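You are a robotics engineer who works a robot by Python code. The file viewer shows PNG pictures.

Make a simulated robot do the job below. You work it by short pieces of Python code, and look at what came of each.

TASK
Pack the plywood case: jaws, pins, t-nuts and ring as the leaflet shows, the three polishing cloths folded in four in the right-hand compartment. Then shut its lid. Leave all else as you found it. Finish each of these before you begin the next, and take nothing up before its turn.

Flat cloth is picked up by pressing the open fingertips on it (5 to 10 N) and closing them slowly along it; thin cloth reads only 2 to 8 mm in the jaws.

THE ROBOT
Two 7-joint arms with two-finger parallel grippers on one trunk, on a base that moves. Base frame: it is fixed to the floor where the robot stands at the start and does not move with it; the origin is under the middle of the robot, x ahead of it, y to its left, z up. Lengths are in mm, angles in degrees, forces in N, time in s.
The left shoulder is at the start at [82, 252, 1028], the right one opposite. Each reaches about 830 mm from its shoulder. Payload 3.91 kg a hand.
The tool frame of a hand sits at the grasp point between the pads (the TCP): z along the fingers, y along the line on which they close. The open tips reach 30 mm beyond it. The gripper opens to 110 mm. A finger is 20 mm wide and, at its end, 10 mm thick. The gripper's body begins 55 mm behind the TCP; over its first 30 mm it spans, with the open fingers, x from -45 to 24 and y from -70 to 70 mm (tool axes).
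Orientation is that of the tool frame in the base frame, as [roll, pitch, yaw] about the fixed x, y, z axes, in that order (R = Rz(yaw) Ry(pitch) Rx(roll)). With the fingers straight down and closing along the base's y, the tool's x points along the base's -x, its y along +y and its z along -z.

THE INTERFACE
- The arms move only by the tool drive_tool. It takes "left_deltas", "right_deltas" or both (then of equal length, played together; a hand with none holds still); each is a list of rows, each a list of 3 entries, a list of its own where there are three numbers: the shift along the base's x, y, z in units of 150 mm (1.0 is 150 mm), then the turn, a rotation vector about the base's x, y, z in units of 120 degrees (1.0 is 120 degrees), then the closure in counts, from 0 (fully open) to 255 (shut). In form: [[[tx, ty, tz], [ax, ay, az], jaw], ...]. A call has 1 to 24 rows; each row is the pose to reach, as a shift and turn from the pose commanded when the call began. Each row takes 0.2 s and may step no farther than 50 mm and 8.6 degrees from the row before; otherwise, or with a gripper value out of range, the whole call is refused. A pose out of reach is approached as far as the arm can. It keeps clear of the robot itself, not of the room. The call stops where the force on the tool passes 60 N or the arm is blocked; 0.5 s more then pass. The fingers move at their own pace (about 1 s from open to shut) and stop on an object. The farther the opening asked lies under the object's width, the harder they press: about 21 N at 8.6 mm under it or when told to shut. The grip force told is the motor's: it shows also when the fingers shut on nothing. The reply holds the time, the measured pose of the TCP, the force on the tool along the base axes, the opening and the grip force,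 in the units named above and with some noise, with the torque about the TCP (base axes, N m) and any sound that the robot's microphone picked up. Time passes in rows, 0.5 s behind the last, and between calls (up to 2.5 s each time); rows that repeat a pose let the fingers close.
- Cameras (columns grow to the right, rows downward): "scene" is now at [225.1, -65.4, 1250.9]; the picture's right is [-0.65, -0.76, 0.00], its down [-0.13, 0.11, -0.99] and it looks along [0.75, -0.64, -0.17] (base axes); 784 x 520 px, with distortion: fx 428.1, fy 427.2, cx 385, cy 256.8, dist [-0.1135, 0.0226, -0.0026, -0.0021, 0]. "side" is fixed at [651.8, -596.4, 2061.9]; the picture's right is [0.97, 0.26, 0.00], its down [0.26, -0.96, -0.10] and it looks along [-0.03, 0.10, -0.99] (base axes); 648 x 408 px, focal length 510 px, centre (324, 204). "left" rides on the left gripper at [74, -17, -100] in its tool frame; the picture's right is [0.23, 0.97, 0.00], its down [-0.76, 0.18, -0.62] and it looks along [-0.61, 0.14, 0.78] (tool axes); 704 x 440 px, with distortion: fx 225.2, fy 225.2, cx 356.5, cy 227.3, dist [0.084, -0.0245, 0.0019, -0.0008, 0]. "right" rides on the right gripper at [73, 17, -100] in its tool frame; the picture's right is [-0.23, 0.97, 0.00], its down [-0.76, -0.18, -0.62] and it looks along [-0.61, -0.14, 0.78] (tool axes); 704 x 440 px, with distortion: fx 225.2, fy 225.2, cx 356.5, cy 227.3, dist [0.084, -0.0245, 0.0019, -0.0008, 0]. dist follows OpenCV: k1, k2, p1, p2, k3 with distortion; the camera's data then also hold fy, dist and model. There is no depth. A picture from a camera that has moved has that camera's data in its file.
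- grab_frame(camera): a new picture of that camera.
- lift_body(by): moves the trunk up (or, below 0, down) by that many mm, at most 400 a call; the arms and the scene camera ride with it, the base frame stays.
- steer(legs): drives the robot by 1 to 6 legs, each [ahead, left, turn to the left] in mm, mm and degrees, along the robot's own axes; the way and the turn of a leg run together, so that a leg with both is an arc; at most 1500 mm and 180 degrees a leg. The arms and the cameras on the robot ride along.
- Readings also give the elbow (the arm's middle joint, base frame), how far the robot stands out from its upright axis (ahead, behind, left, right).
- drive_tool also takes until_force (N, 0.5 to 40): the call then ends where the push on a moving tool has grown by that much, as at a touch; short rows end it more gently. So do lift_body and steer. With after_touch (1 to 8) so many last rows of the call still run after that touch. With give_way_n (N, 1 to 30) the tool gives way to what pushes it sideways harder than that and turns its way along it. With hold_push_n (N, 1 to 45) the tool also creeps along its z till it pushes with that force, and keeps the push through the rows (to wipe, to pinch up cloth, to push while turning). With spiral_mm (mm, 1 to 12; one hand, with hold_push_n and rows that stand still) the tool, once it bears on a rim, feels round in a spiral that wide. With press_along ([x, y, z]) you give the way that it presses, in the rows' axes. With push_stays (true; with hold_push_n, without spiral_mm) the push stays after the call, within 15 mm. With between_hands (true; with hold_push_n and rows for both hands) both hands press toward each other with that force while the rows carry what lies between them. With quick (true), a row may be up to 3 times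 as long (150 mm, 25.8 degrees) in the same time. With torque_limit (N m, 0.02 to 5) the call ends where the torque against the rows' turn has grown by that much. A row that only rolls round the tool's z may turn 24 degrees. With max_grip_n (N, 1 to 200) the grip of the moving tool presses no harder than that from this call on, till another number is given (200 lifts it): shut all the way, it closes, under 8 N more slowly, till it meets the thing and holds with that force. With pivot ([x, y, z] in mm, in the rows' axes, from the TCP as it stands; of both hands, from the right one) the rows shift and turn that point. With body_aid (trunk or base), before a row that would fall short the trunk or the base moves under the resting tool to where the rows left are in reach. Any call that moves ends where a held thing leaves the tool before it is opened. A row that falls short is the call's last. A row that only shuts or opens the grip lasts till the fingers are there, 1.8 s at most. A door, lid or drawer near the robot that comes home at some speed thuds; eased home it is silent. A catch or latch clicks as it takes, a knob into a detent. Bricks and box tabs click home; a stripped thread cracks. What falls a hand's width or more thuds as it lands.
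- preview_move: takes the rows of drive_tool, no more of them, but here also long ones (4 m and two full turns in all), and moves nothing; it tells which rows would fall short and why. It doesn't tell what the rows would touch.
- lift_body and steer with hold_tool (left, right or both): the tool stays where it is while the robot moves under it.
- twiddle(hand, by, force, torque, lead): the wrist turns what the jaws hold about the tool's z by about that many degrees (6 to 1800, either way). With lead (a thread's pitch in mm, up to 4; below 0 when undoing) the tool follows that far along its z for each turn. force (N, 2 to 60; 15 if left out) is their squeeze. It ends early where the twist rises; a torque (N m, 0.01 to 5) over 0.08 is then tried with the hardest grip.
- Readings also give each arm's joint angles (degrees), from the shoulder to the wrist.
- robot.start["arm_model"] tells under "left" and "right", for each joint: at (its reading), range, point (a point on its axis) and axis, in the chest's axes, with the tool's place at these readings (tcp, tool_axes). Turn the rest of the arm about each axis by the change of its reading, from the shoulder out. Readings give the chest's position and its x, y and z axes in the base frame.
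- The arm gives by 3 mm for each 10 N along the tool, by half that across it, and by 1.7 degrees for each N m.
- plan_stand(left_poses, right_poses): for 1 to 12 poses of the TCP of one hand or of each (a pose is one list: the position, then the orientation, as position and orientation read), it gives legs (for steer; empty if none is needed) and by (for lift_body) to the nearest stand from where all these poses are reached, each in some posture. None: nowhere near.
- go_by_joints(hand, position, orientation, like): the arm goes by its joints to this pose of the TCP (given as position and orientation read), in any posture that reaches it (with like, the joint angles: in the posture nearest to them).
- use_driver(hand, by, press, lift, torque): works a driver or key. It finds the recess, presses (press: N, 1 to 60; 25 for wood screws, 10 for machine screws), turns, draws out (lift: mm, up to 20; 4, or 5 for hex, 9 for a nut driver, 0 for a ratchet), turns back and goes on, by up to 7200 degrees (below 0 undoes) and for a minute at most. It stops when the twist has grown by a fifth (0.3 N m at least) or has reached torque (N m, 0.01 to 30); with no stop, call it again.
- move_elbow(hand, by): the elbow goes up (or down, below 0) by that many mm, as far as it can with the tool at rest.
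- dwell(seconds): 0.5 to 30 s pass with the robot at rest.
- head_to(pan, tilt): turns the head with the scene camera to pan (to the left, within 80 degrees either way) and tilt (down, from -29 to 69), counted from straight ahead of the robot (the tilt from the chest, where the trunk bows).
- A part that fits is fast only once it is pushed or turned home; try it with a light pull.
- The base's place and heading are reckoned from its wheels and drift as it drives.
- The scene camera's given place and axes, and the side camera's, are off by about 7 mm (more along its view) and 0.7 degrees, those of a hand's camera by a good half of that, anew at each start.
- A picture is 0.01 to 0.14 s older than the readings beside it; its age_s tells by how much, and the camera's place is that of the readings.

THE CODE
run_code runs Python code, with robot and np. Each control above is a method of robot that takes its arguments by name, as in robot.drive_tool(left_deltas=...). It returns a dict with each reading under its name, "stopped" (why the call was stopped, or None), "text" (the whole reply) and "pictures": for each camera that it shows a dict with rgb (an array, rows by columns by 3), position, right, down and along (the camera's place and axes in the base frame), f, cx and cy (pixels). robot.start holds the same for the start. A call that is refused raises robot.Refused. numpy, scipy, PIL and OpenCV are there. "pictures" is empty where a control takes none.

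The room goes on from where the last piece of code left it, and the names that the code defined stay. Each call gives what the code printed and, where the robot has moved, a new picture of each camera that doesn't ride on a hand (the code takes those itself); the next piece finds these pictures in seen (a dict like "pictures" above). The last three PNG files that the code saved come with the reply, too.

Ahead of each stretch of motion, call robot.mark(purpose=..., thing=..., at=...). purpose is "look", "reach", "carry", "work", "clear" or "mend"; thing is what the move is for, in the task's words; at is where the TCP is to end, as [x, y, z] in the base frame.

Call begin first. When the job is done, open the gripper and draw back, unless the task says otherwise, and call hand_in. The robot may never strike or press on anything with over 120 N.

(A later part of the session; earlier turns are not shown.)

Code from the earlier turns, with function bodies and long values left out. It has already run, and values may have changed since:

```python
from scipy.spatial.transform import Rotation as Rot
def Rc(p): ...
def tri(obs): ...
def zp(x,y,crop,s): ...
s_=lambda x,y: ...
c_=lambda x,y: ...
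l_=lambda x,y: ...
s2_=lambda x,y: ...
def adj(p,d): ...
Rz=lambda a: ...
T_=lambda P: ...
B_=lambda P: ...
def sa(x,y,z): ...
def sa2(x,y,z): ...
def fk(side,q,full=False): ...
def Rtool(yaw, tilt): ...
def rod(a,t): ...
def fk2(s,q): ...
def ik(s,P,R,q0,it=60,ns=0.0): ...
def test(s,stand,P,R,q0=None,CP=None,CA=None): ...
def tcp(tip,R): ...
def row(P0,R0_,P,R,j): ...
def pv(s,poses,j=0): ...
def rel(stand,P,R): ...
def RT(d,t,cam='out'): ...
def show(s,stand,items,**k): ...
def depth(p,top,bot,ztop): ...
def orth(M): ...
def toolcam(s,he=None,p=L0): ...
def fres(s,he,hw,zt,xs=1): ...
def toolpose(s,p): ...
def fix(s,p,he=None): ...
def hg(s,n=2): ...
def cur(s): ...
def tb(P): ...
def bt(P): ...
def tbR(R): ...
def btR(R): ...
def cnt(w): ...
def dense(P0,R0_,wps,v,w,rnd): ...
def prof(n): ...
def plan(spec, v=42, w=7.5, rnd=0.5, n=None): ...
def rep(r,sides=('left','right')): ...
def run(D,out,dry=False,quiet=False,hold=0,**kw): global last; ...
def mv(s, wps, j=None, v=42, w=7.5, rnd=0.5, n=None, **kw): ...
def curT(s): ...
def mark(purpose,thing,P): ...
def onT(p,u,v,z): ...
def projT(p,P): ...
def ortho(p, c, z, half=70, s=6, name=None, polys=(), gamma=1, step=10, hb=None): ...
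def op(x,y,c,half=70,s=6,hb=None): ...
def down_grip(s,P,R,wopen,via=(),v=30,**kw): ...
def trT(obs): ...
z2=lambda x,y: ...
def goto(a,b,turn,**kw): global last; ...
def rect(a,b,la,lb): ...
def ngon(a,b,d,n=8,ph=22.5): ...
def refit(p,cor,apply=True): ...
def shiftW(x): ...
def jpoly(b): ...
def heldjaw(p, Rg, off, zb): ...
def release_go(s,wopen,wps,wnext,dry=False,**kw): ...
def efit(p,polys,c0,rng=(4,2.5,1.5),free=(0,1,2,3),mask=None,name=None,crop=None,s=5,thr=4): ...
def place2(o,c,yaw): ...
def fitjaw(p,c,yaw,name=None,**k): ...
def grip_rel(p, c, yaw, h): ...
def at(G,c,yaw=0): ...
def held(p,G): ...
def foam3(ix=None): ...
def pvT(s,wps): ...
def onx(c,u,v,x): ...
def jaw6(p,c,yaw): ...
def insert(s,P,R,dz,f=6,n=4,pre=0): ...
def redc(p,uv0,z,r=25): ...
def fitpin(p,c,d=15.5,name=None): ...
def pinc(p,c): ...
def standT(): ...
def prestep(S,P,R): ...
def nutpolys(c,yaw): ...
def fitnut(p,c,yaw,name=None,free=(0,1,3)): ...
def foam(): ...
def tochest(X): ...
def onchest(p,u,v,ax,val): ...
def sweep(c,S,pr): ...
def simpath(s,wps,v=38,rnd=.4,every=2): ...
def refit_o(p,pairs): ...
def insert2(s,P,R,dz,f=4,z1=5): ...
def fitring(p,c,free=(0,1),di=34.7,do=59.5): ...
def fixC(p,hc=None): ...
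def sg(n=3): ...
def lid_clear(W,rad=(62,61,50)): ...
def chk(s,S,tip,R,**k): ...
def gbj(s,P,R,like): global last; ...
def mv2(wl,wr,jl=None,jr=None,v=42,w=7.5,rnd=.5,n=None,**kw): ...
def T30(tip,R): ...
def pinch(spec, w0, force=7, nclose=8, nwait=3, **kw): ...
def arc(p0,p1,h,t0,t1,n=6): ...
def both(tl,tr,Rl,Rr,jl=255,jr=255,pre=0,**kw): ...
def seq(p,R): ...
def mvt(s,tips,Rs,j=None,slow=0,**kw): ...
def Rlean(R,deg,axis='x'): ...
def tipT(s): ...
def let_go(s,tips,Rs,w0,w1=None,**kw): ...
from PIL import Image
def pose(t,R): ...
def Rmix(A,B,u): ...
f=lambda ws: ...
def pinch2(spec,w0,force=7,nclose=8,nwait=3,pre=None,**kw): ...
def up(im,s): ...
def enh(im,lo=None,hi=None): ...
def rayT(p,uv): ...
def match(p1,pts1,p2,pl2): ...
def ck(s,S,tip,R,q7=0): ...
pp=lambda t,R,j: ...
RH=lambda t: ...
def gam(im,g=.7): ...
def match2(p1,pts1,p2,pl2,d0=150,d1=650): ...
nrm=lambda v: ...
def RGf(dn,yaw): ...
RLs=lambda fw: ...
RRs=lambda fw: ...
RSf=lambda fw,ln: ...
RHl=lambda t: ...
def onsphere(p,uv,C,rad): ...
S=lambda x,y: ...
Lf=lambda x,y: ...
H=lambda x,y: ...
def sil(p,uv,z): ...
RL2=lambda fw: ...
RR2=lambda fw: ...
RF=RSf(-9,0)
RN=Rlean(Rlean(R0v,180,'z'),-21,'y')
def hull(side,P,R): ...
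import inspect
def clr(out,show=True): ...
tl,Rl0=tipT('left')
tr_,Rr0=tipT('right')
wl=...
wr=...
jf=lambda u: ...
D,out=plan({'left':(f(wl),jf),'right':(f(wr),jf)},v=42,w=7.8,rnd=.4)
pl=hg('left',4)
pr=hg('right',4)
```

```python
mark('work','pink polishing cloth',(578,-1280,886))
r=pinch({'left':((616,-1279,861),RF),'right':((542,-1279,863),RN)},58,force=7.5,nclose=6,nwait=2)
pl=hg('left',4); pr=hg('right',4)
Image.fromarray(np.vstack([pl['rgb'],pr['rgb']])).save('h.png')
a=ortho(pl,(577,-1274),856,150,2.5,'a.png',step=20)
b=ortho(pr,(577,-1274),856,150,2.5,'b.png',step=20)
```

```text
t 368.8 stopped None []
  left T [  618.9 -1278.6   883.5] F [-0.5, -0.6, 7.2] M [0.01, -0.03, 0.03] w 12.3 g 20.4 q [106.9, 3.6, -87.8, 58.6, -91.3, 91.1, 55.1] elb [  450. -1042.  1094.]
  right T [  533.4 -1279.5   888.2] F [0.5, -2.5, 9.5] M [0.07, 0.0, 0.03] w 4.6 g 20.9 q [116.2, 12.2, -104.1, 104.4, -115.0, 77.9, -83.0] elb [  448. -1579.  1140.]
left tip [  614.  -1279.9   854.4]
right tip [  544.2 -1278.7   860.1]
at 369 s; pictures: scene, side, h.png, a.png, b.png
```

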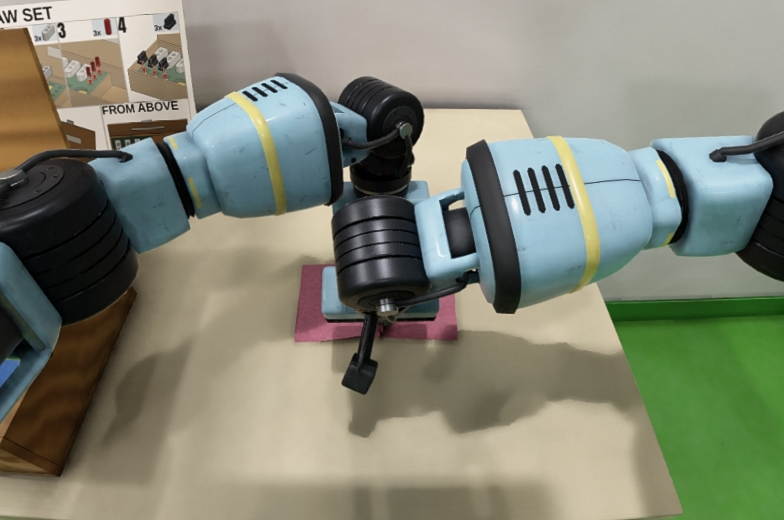

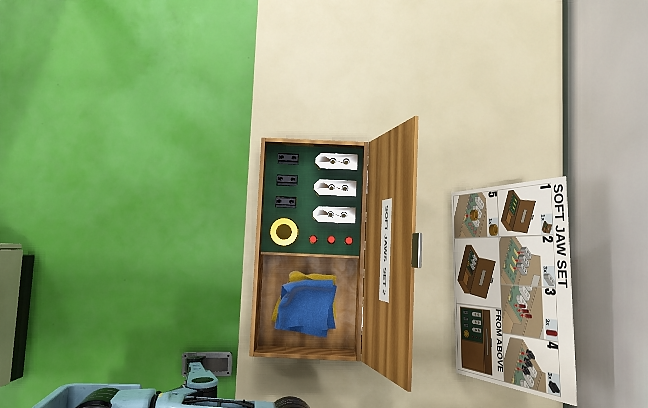

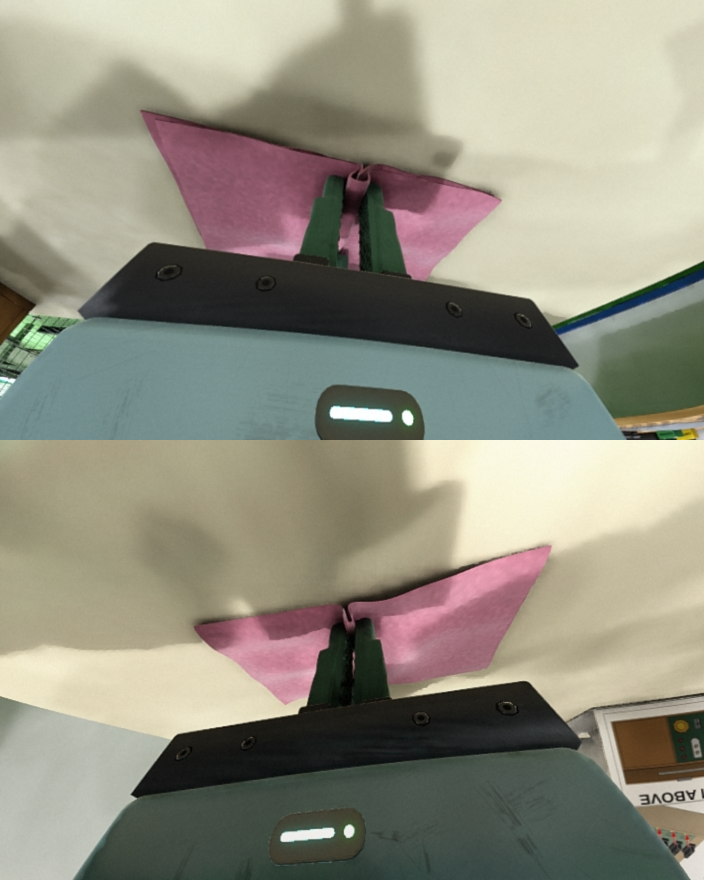

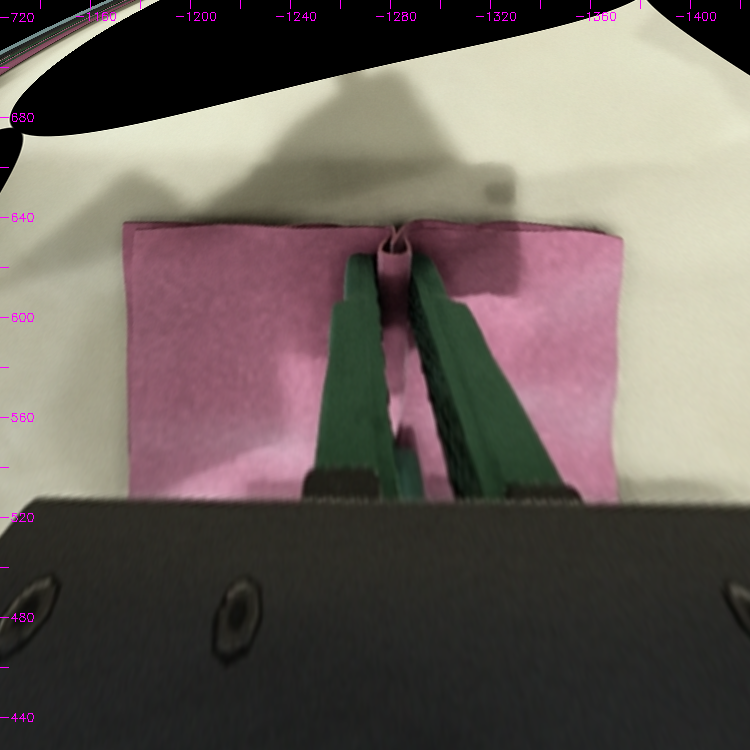

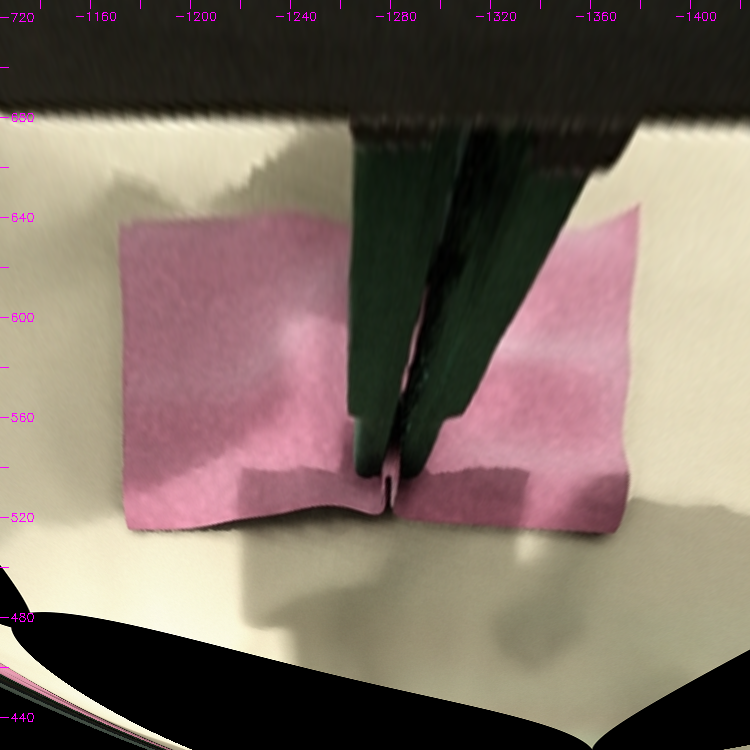

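```python
tl,Rl0=tipT('left'); tr_,Rr0=tipT('right')
RF4=RSf(-4,0); RN26=Rlean(RN,-5,'y')
print(RF4[:,2],RN26[:,2])
wl=[T30((614.5,-1280,975),RF),T30((600,-1310,1003),Rmix(RF,RF4,.3)),T30((567,-1390,1003),RF4)]
wr=[T30((543.5,-1279,978),RN),T30((529,-1309,1006),Rmix(RN,RN26,.3)),T30((496,-1389,1006),RN26)]
D,out=plan({'left':(f(wl),255),'right':(f(wr),255)},v=24,w=7.5,rnd=.5)
clr(out)
for (Pl,Rl,jl),(Pr,Rr,jr) in zip(out['left'],out['right']):
    a=(bt(Pl)+30*btR(Rl)[:,2]);b=(bt(Pr)+30*btR(Rr)[:,2]);print(a.round(0),b.round(0),(a-b).round(0))
run(D,out,dry=True)
# later poses from the stand (-30,-900): same relative poses checked here
dS=np.array([87,-386,0])
path=[(-1004,1000,0),(-935,982,-3),(-890,966,-6),(-855,944,-9),(-825,926,-11),(-803,916,-12)]
wl2=wl+[T30(np.array((480,b,z))+dS,Rlean(RF4,l)) for b,z,l in path]
wr2=wr+[T30(np.array((409,b,z+4))+dS,Rlean(RN26,l)) for b,z,l in path]
D2,out2=plan({'left':(f(wl2),255),'right':(f(wr2),255)},v=30,w=7.5,rnd=.5)
clr(out2); run(D2,out2,dry=True)
```

```text
[-0.06975647  0.         -0.99756405] [ 0.43837115  0.         -0.89879405]
[25 25 25 26 26 26 27 27 27 27 27 26 26]
[  614. -1280.   859.] [  544. -1279.   865.] [70. -1. -6.]
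[  614. -1280.   873.] [  544. -1279.   879.] [70. -1. -5.]
[  614. -1280.   897.] [  544. -1279.   902.] [70. -1. -5.]
[  614. -1280.   921.] [  544. -1279.   926.] [70. -1. -5.]
[  614. -1280.   945.] [  544. -1279.   949.] [71. -1. -5.]
[  614. -1282.   968.] [  543. -1281.   972.] [71. -1. -4.]
[  609. -1292.   986.] [  537. -1292.   989.] [71. -0. -4.]
[  601. -1309.   999.] [  529. -1309.  1002.] [71. -0. -3.]
[  592. -1329.  1003.] [  521. -1329.  1006.] [71. -0. -3.]
[  583. -1351.  1003.] [  512. -1350.  1006.] [71. -1. -3.]
[  574. -1373.  1003.] [  503. -1372.  1006.] [71. -1. -3.]
[  569. -1386.  1003.] [  498. -1385.  1006.] [71. -1. -3.]
[  567. -1390.  1003.] [  496. -1389.  1006.] [71. -1. -3.]
13 rows: every row is in reach
[25 25 26 26 26 27 27 27 27 26 26 26 26 26 26 26 26 26 26]
19 rows: every row is in reach
at 369 s; pictures: scene, side
```

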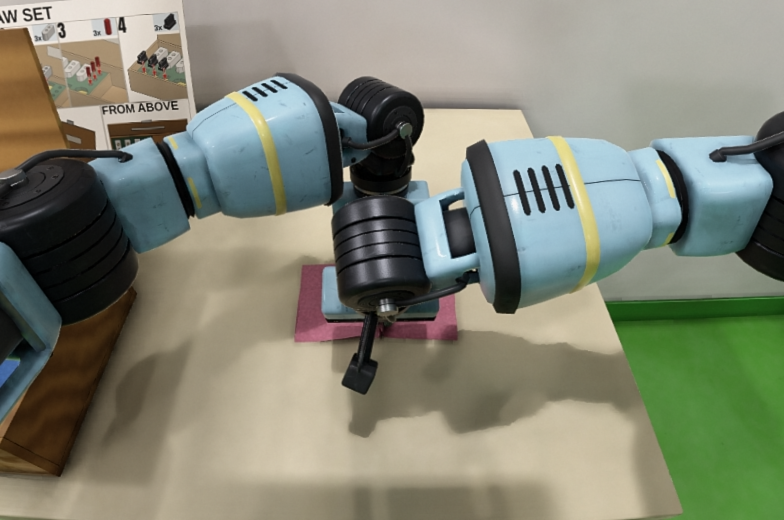

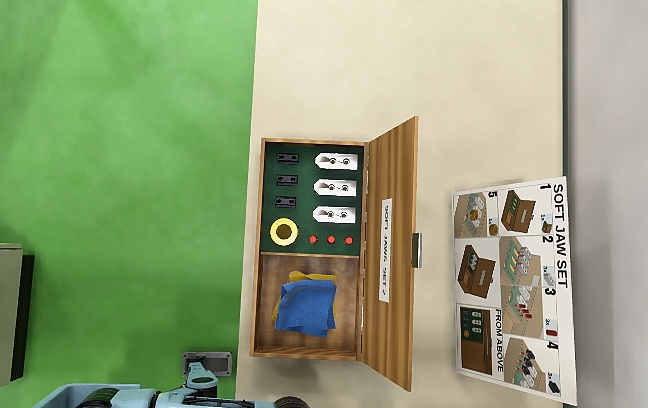

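```python
mark('carry','pink polishing cloth',(530,-1390,1033))
r=run(D,out)
pl=hg('left',3); pr=hg('right',3)
Image.fromarray(np.vstack([pl['rgb'],pr['rgb']])).save('h.png')
print(tipT('left')[0],tipT('right')[0])
```

```text
t 371.9 stopped None []
  left T [  570.2 -1387.8  1028.3] F [-0.2, -0.1, -0.6] M [-0.01, 0.01, 0.01] w 12.1 g 19.4 q [120.4, -9.7, -82.4, 57.5, -86.3, 99.7, 68.5] elb [  441. -1118.  1175.]
  right T [  483.  -1389.7  1029.5] F [0.4, -0.7, -0.3] M [0.13, 0.02, 0.07] w 4.6 g 20.9 q [130.8, 33.9, -93.9, 130.3, -103.4, 88.3, -83.4] elb [  400. -1697.  1219.]
[  567.51419312 -1389.07880804   998.97782648] [  495.76271844 -1389.07228939  1002.66431704]
at 372 s; pictures: scene, side, h.png
```

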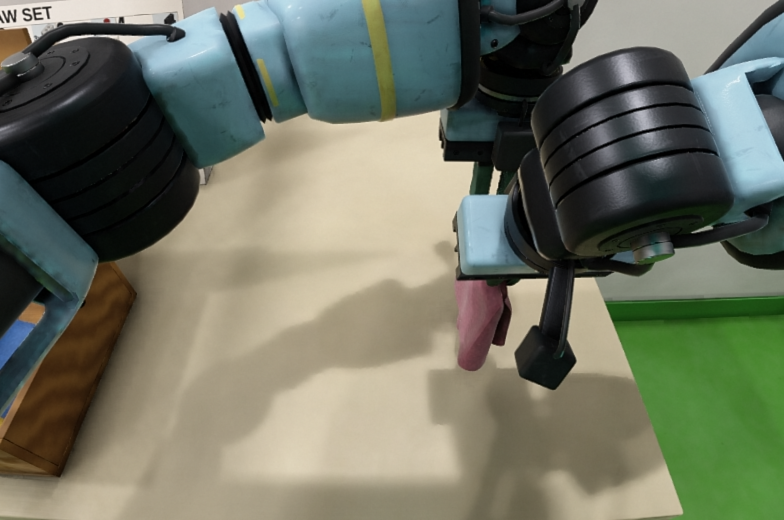

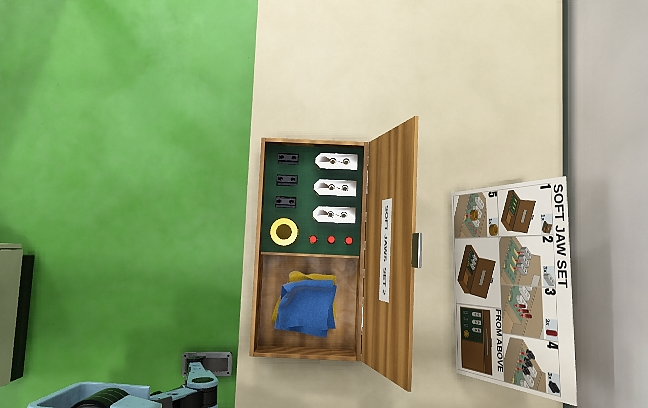

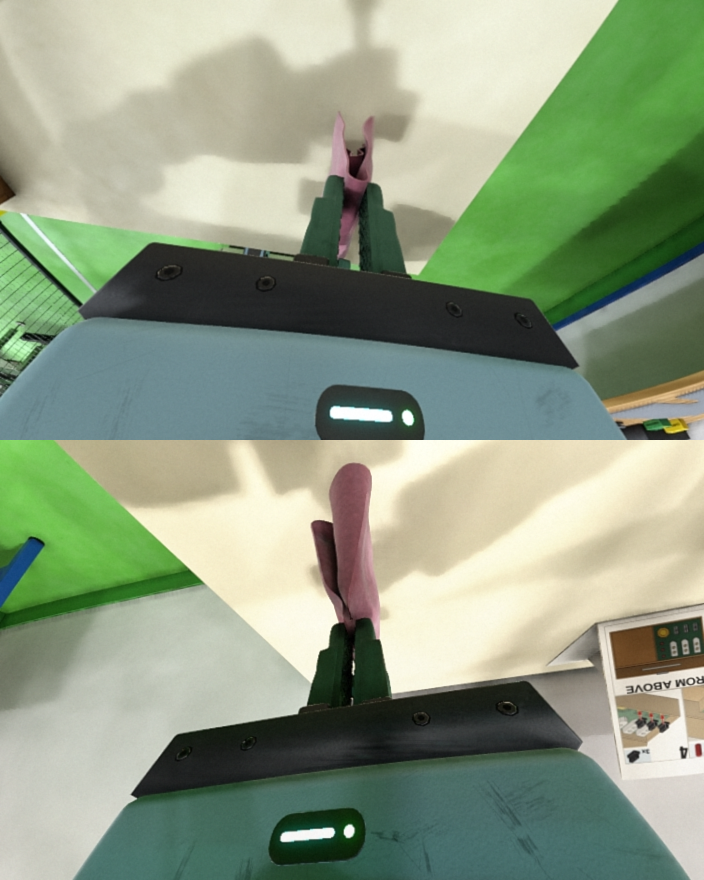

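```python
ps=sg(4)
def crop(im,box,s): 
    x0,y0,x1,y1=box; return np.array(Image.fromarray(im[y0:y1,x0:x1].astype(np.uint8)).resize(((x1-x0)*s,(y1-y0)*s),Image.BICUBIC))
A=crop(pl['rgb'],(300,90,410,270),4); B=crop(pr['rgb'],(290,10,400,190),4); C=crop(ps['rgb'],(430,220,540,400),4)
Image.fromarray(np.hstack([A,B,C])).save('h.png')
for nm,(u1,v1),(u2,v2) in [('+b half fold bottom',(352,24),(470,370)),('-b half fold bottom',(321,81),(499,346))]:
    P=tri([(pr,u1,v1),(ps,u2,v2)]); print(nm,P, bt(P[0] if isinstance(P,tuple) else P).round(0))
```

```text
+b half fold bottom (array([  772.4, -1217.9,   898.5]), array([0., 0.])) [  453. -1372.   902.]
-b half fold bottom (array([  791.2, -1240.8,   925.2]), array([0., 0.])) [  466. -1399.   929.]
at 373 s; pictures: h.png
```

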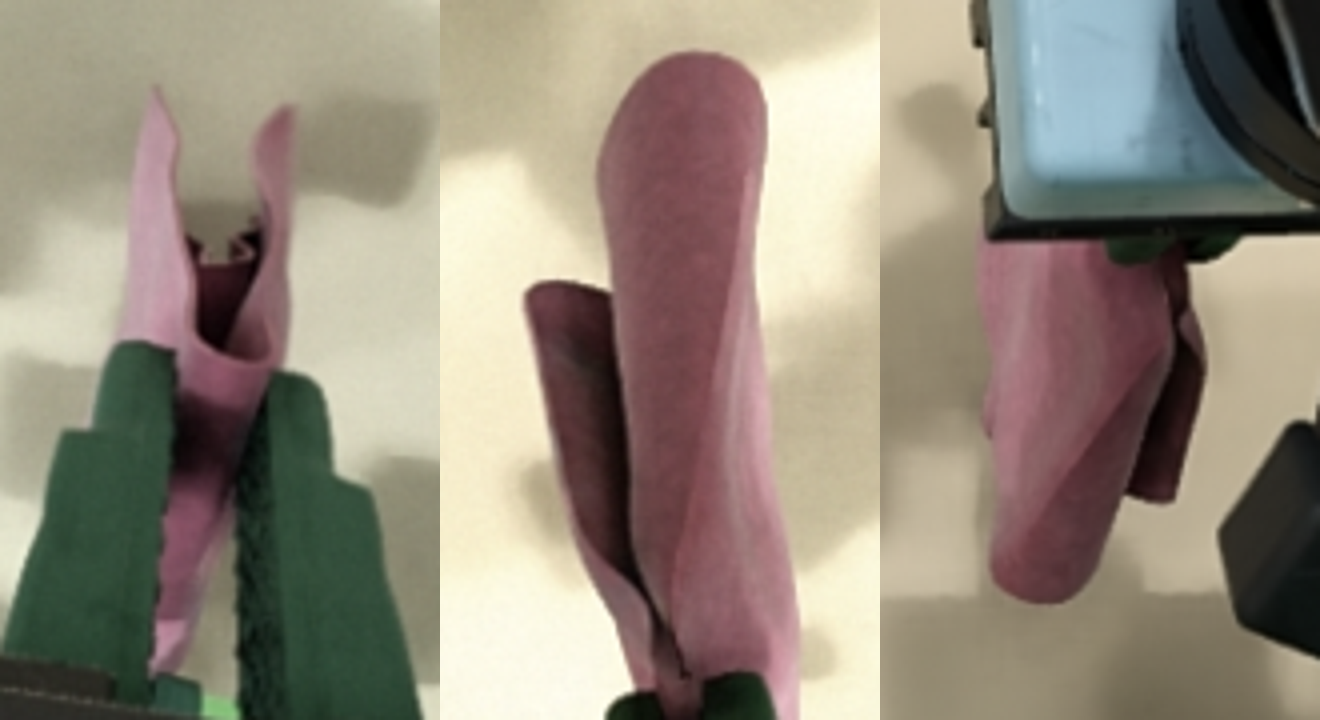

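```python
pl=hg('left',12); pr=hg('right',12); ps=sg(10)
def g2(im,g): return (255*(np.clip(im,0,255)/255.)**g).astype(np.uint8)
A=crop(g2(pl['rgb'],.5),(315,100,395,230),8); B=crop(g2(ps['rgb'],.7),(440,260,530,390),8)
Image.fromarray(np.hstack([A,B])).save('h.png')
Image.fromarray(g2(ps['rgb'],.8)).resize((1176,780),Image.BICUBIC).save('s.png')
```

```text
at 373 s; pictures: h.png, s.png
```

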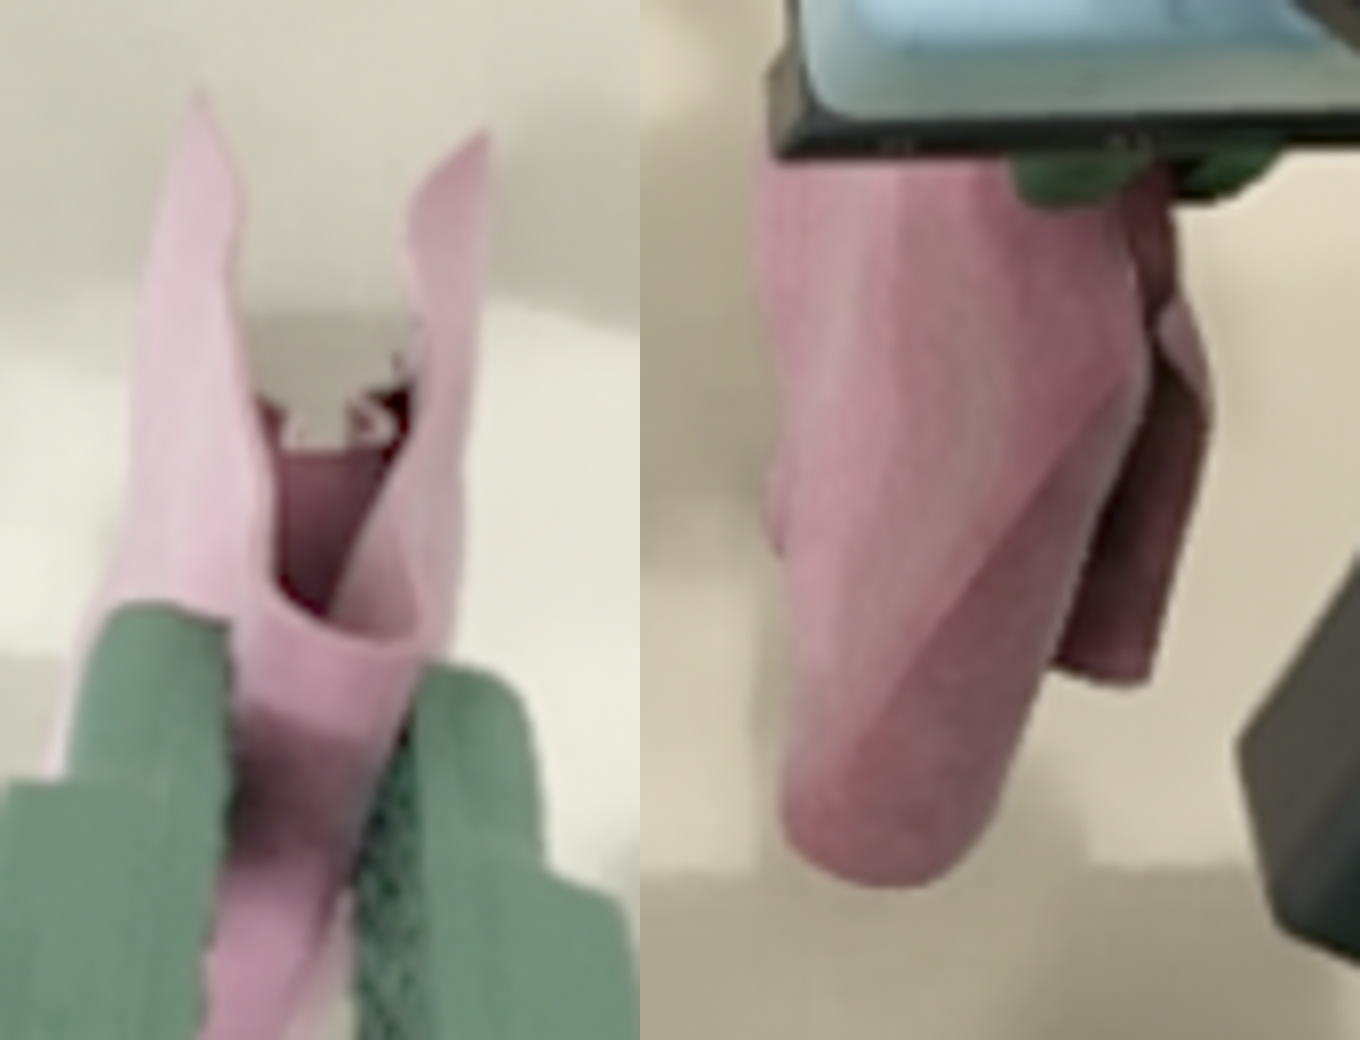

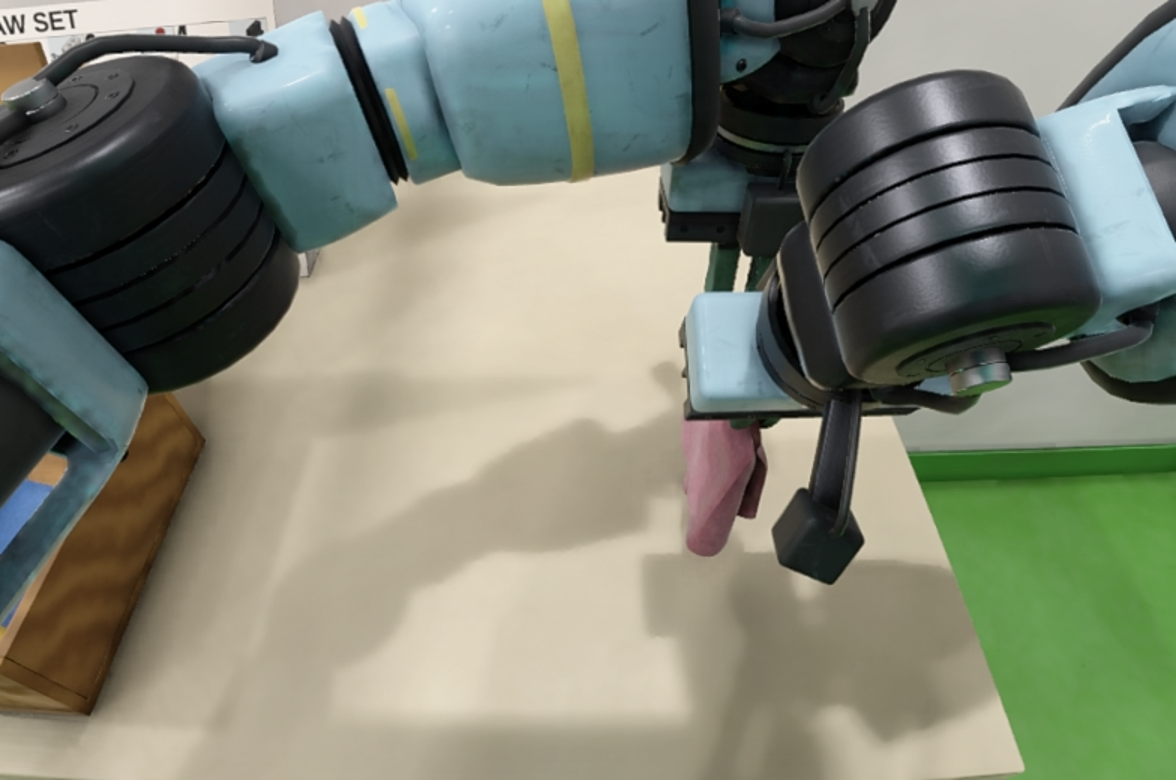

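```python
cam=bt(pl['position']); print('cam',cam.round(0))
nearP=np.array([494,-1389,1008.])
for nm,(u,v) in {'inner spine end':(357,156.5),'zig1':(350,151),'zig2':(361,150),'zig3':(366,147),'outer corner +b':(340,111),'outer corner -b':(376,116),'outer spine end':(360,180)}.items():
    print(nm)
    for z in (1010,980,950,930,910,890,870,856):
        P=onT(pl,u,v,z); print('   ',P.round(0),round(np.linalg.norm(P-nearP)),end='')
    print()
```

```text
cam [  649. -1376.  1122.]
inner spine end
    [  597. -1386.  1010.] 103    [  583. -1389.   980.] 93    [  569. -1391.   950.] 95    [  560. -1393.   930.] 102    [  550. -1395.   910.] 113    [  541. -1397.   890.] 127    [  532. -1399.   870.] 143    [  525. -1400.   856.] 156
zig1
    [  599. -1382.  1010.] 105    [  586. -1383.   980.] 96    [  572. -1385.   950.] 97    [  563. -1386.   930.] 104    [  554. -1387.   910.] 115    [  545. -1388.   890.] 129    [  536. -1390.   870.] 144    [  530. -1390.   856.] 156
zig2
    [  601. -1387.  1010.] 107    [  588. -1390.   980.] 98    [  575. -1393.   950.] 100    [  566. -1395.   930.] 107    [  558. -1397.   910.] 117    [  549. -1399.   890.] 131    [  540. -1402.   870.] 146    [  534. -1403.   856.] 158
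zig3
    [  603. -1389.  1010.] 109    [  591. -1393.   980.] 101    [  578. -1396.   950.] 103    [  570. -1399.   930.] 109    [  562. -1401.   910.] 120    [  553. -1404.   890.] 133    [  545. -1406.   870.] 148    [  539. -1408.   856.] 160
outer corner +b
    [  616. -1374.  1010.] 123    [  607. -1373.   980.] 118    [  598. -1372.   950.] 120    [  592. -1372.   930.] 127    [  586. -1372.   910.] 136    [  581. -1371.   890.] 147    [  575. -1371.   870.] 161    [  570. -1371.   856.] 171
outer corner -b
    [  618. -1390.  1010.] 124    [  610. -1394.   980.] 119    [  601. -1398.   950.] 122    [  596. -1400.   930.] 129    [  590. -1403.   910.] 138    [  584. -1405.   890.] 149    [  579. -1408.   870.] 163    [  575. -1410.   856.] 173
outer spine end
    [  584. -1391.  1010.] 90    [  567. -1395.   980.] 78    [  549. -1399.   950.] 81    [  537. -1402.   930.] 90    [  526. -1404.   910.] 104    [  514. -1407.   890.] 121    [  502. -1410.   870.] 140    [  494. -1412.   856.] 154
at 373 s; pictures: none, as the robot has not moved
```

```python
Ry_=lambda d:Rot.from_euler('y',d,degrees=True).as_matrix()
tl,Rl0=tipT('left'); tr_,Rr0=tipT('right'); dv=tl-tr_
def cand(N,th,thl,thr):
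    N=np.array(N,float); wl=[];wr=[]
    for u in (.33,.66,1):
        n=tr_+(N-tr_)*u
        wl.append(T30(n+Ry_(th*u)@dv,Ry_(thl*u)@Rl0)); wr.append(T30(n,Ry_(thr*u)@Rr0))
    return wl,wr
for N,th,thl,thr in [((470,-1389,1035),38,20,12),((440,-1360,1035),38,30,22),((430,-1330,1035),38,36,28),((420,-1300,1035),38,36,28),((440,-1300,1035),38,30,22)]:
    wl,wr=cand(N,th,thl,thr)
    D,out=plan({'left':(f(wl),255),'right':(f(wr),255)},v=24,w=6,rnd=.5)
    print(N,thl,thr,round(min(clr(out,False))))
    run(D,out,dry=True)
```

```text
(470, -1389, 1035) 20 12 28
6 rows: every row is in reach
(440, -1360, 1035) 30 22 28
8 rows: every row is in reach
(430, -1330, 1035) 36 28 28
9 rows: every row is in reach
(420, -1300, 1035) 36 28 28
9 rows: every row is in reach
(440, -1300, 1035) 30 22 28
8 rows: every row is in reach
at 373 s; pictures: scene, side
```

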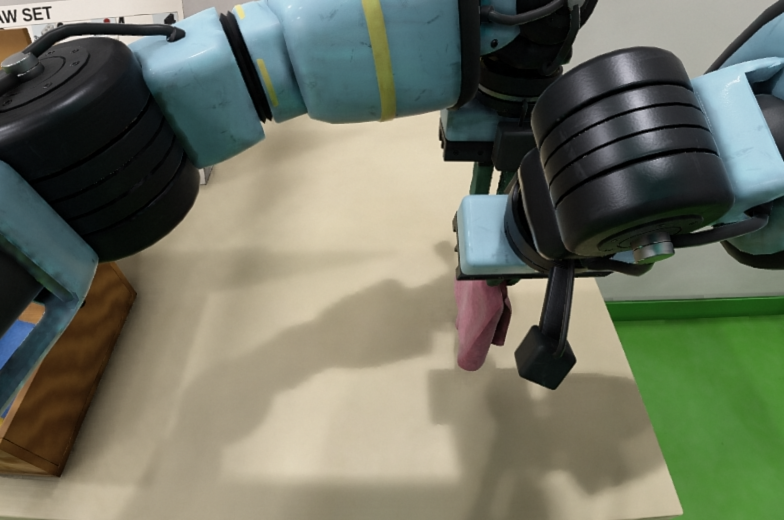

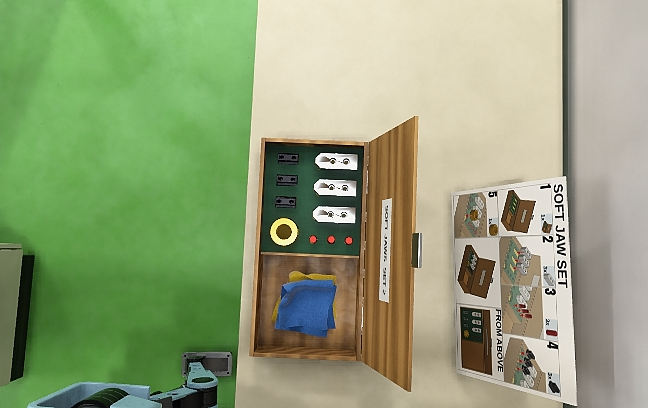

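```python
wl,wr=cand((445,-1372,1035),42,34,14)
D,out=plan({'left':(f(wl),255),'right':(f(wr),255)},v=20,w=5.5,rnd=.5)
print(min(clr(out,False)))
r=run(D,out,dry=True)
if 'every row' in r['text']:
    mark('mend','pink polishing cloth',wl[-1][0])
    r=run(D,out)
    pl=hg('left',6); pr=hg('right',6); ps=sg(4)
    A=crop(g2(pl['rgb'],.6),(290,70,420,260),5); B=crop(g2(pr['rgb'],.8),(280,0,410,190),5)
    Image.fromarray(np.hstack([A,B])).save('h.png')
    print(tipT('left')[0],tipT('right')[0])
```

```text
28.23865277178962
9 rows: every row is in reach
t 375.1 stopped None []
  left T [  514.6 -1371.2  1007.1] F [-0.6, 0.0, 0.1] M [-0.06, 0.06, 0.02] w 12.1 g 19.5 q [118.1, -11.9, -91.6, 44.6, -54.0, 109.8, 63.0] elb [  439. -1130.  1156.]
  right T [  439.4 -1372.7  1064.5] F [0.7, -0.7, -1.2] M [0.13, 0.02, 0.04] w 4.6 g 21.1 q [133.4, 30.7, -86.7, 126.3, -82.7, 92.0, -84.3] elb [  404. -1681.  1237.]
[  495.68962384 -1372.03879225   984.36792266] [  445.31029268 -1372.10938858  1034.9380093 ]
at 375 s; pictures: scene, side, h.png
```

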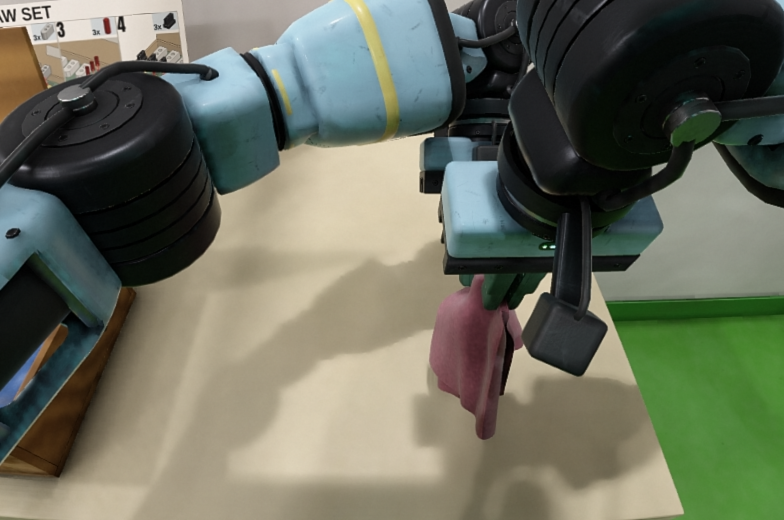

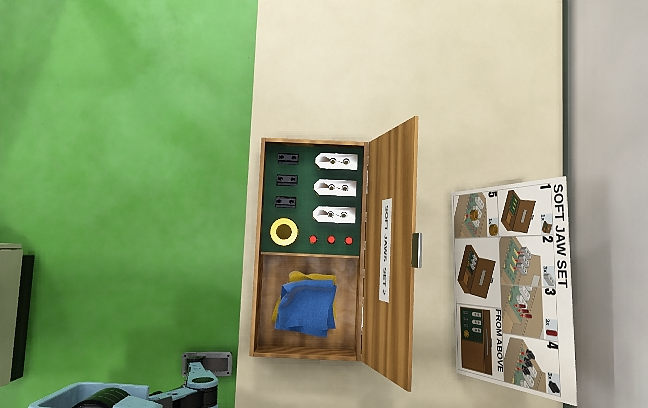

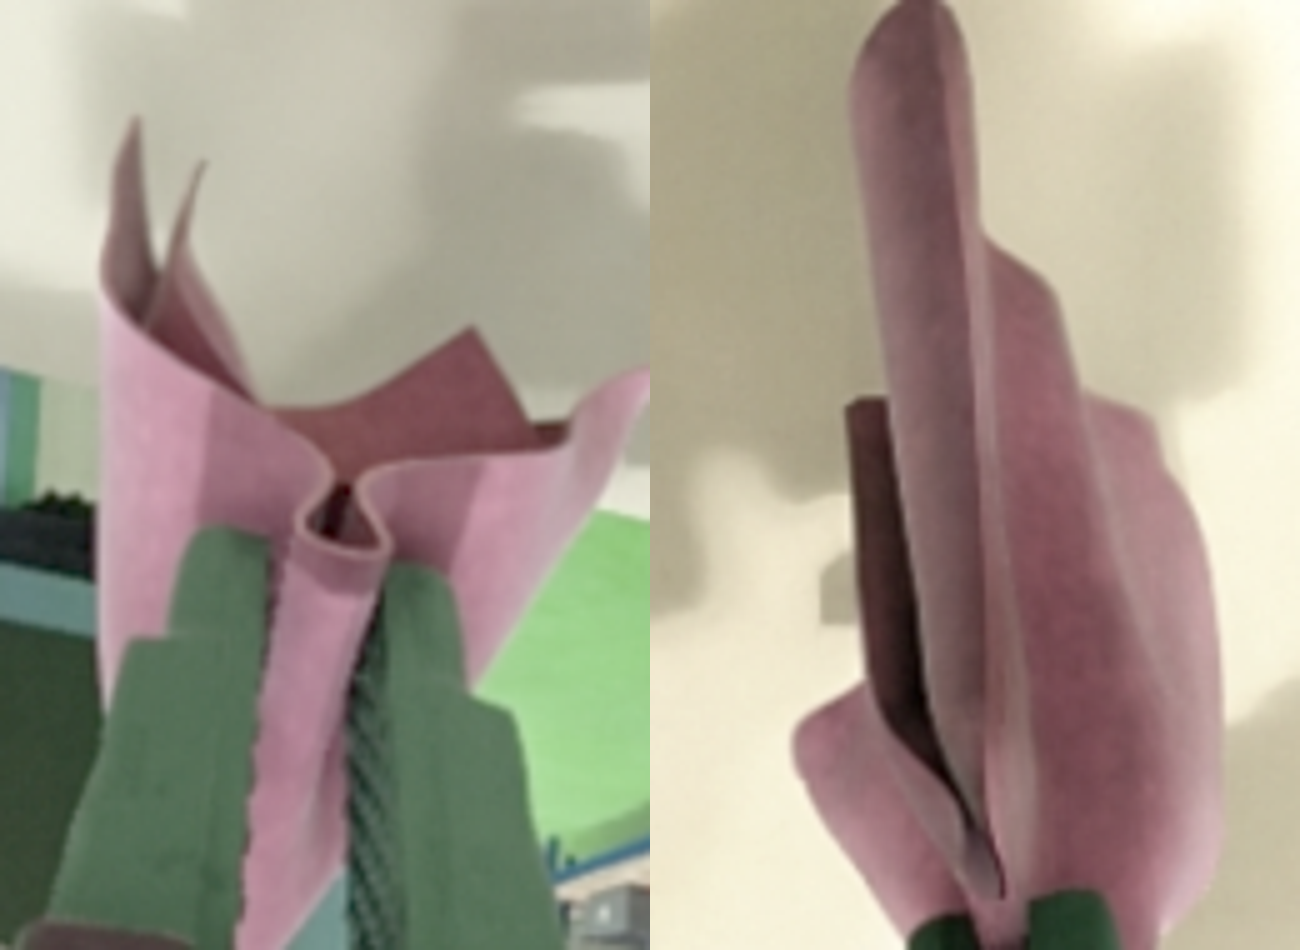

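```python
pl=hg('left',10); ps=sg(8)
A=crop(g2(pl['rgb'],.6),(280,70,460,250),6)
Image.fromarray(A).save('h.png')
Image.fromarray(crop(g2(ps['rgb'],.75),(400,250,560,450),5)).save('s.png')
print(bt(pl['position']).round(0),bt(pr['position']).round(0),bt(ps['position']).round(0))
```

```text
[  632. -1358.  1040.] [  347. -1353.  1149.] [  254. -1282.  1305.]
at 375 s; pictures: h.png, s.png
```

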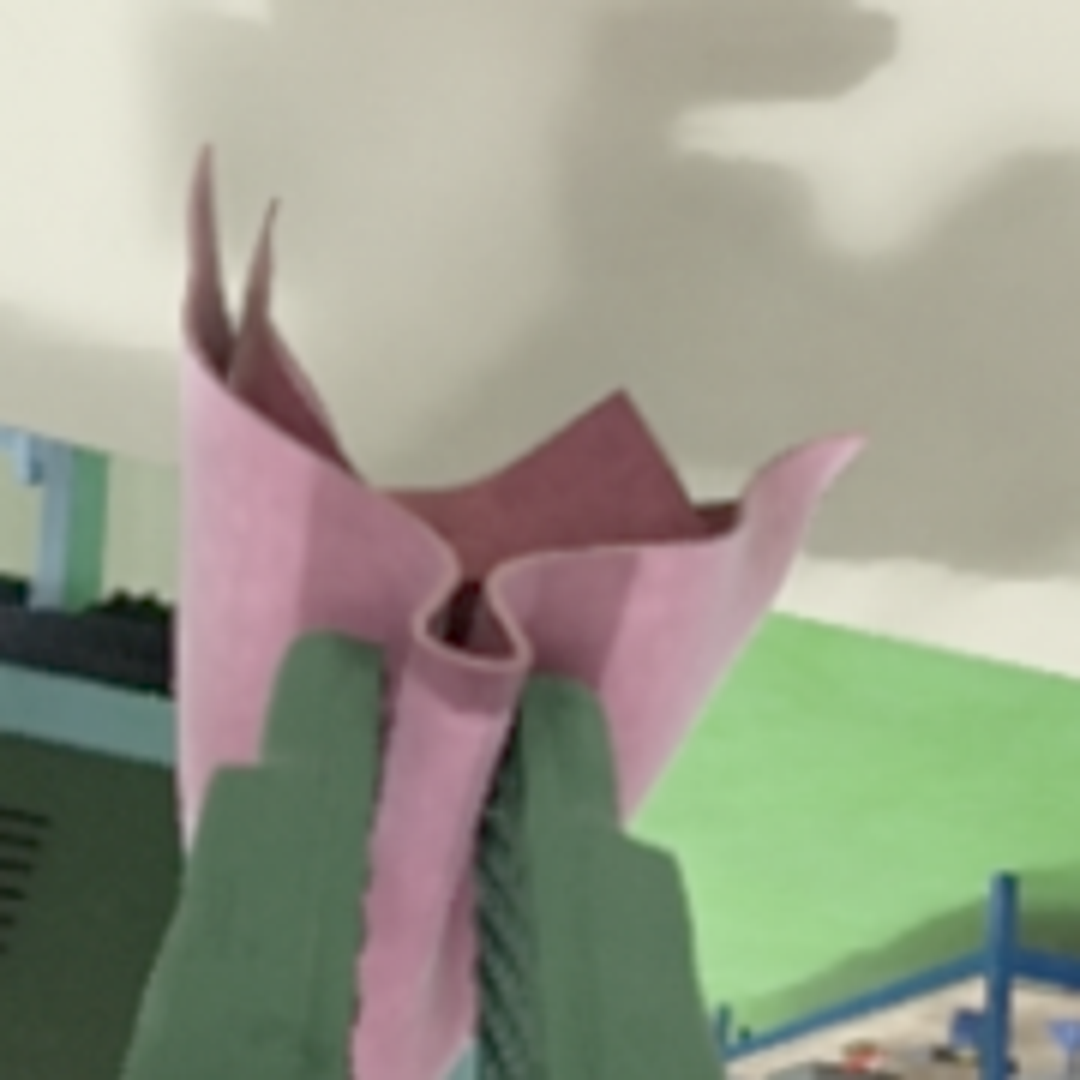

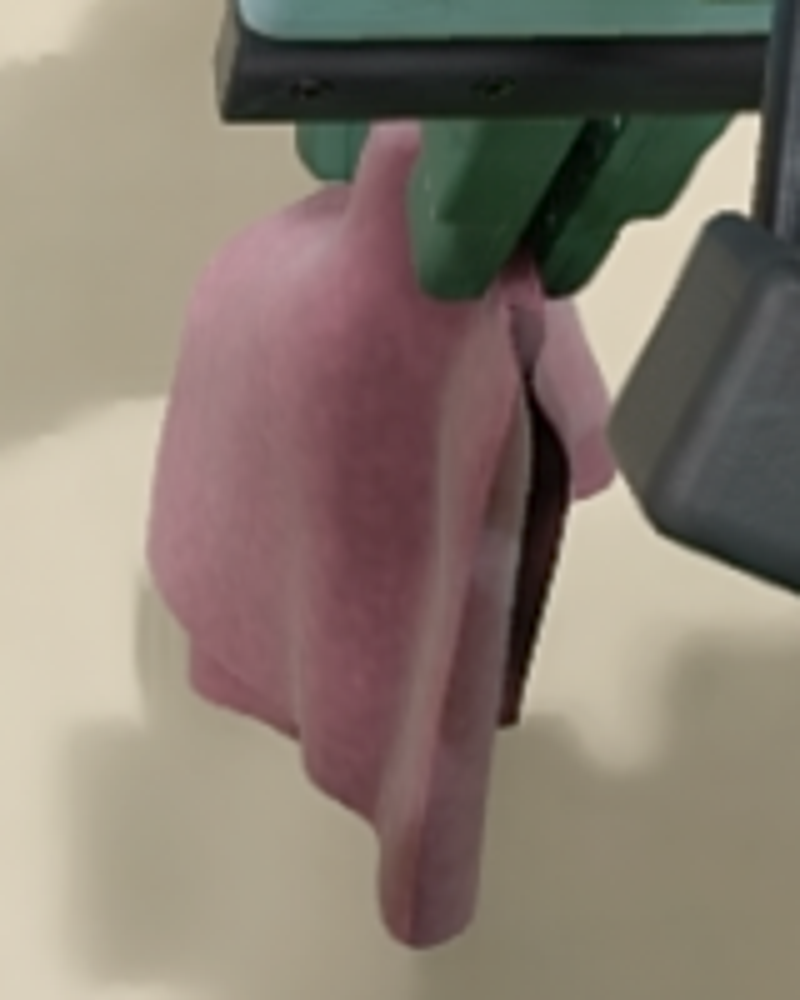

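```python
pr=hg('right',8)
tr_,Rr0=tipT('right'); tl,Rl0=tipT('left')
for nm,(u1,v1),(u2,v2) in [('+b fold end',(333,-1),(485,439)),('-b fold end',(323.6,80),(501.6,394.4)),('-b kink',(323,140),(513,342)),('+b mid',(334,100),(495,370))]:
    P=tri([(pr,u1,v1),(ps,u2,v2)]); T=bt(P[0]); print(nm,T.round(0),(T-tr_).round(0),round(np.linalg.norm(T-tr_)),P[1])
Image.fromarray(crop(g2(pr['rgb'],.6),(290,0,410,200),5)).save('h.png')
print(tr_,Rr0)
```

```text
+b fold end [  365. -1363.   957.] [-81.   9. -78.] 112 [1.1 1.1]
-b fold end [  399. -1381.   966.] [-47.  -9. -69.] 83 [0.8 0.8]
-b kink [  413. -1381.  1024.] [-32.  -9. -11.] 35 [2.2 2.2]
+b mid [  403. -1371.   998.] [-42.   1. -37.] 56 [2.2 2.2]
[  445.31029268 -1372.10938858  1034.9380093 ] [[-0.97893514  0.00236436  0.20415778]
 [ 0.00255265  0.99999652  0.00065895]
 [-0.20415551  0.00116621 -0.97893777]]
at 375 s; pictures: h.png
```

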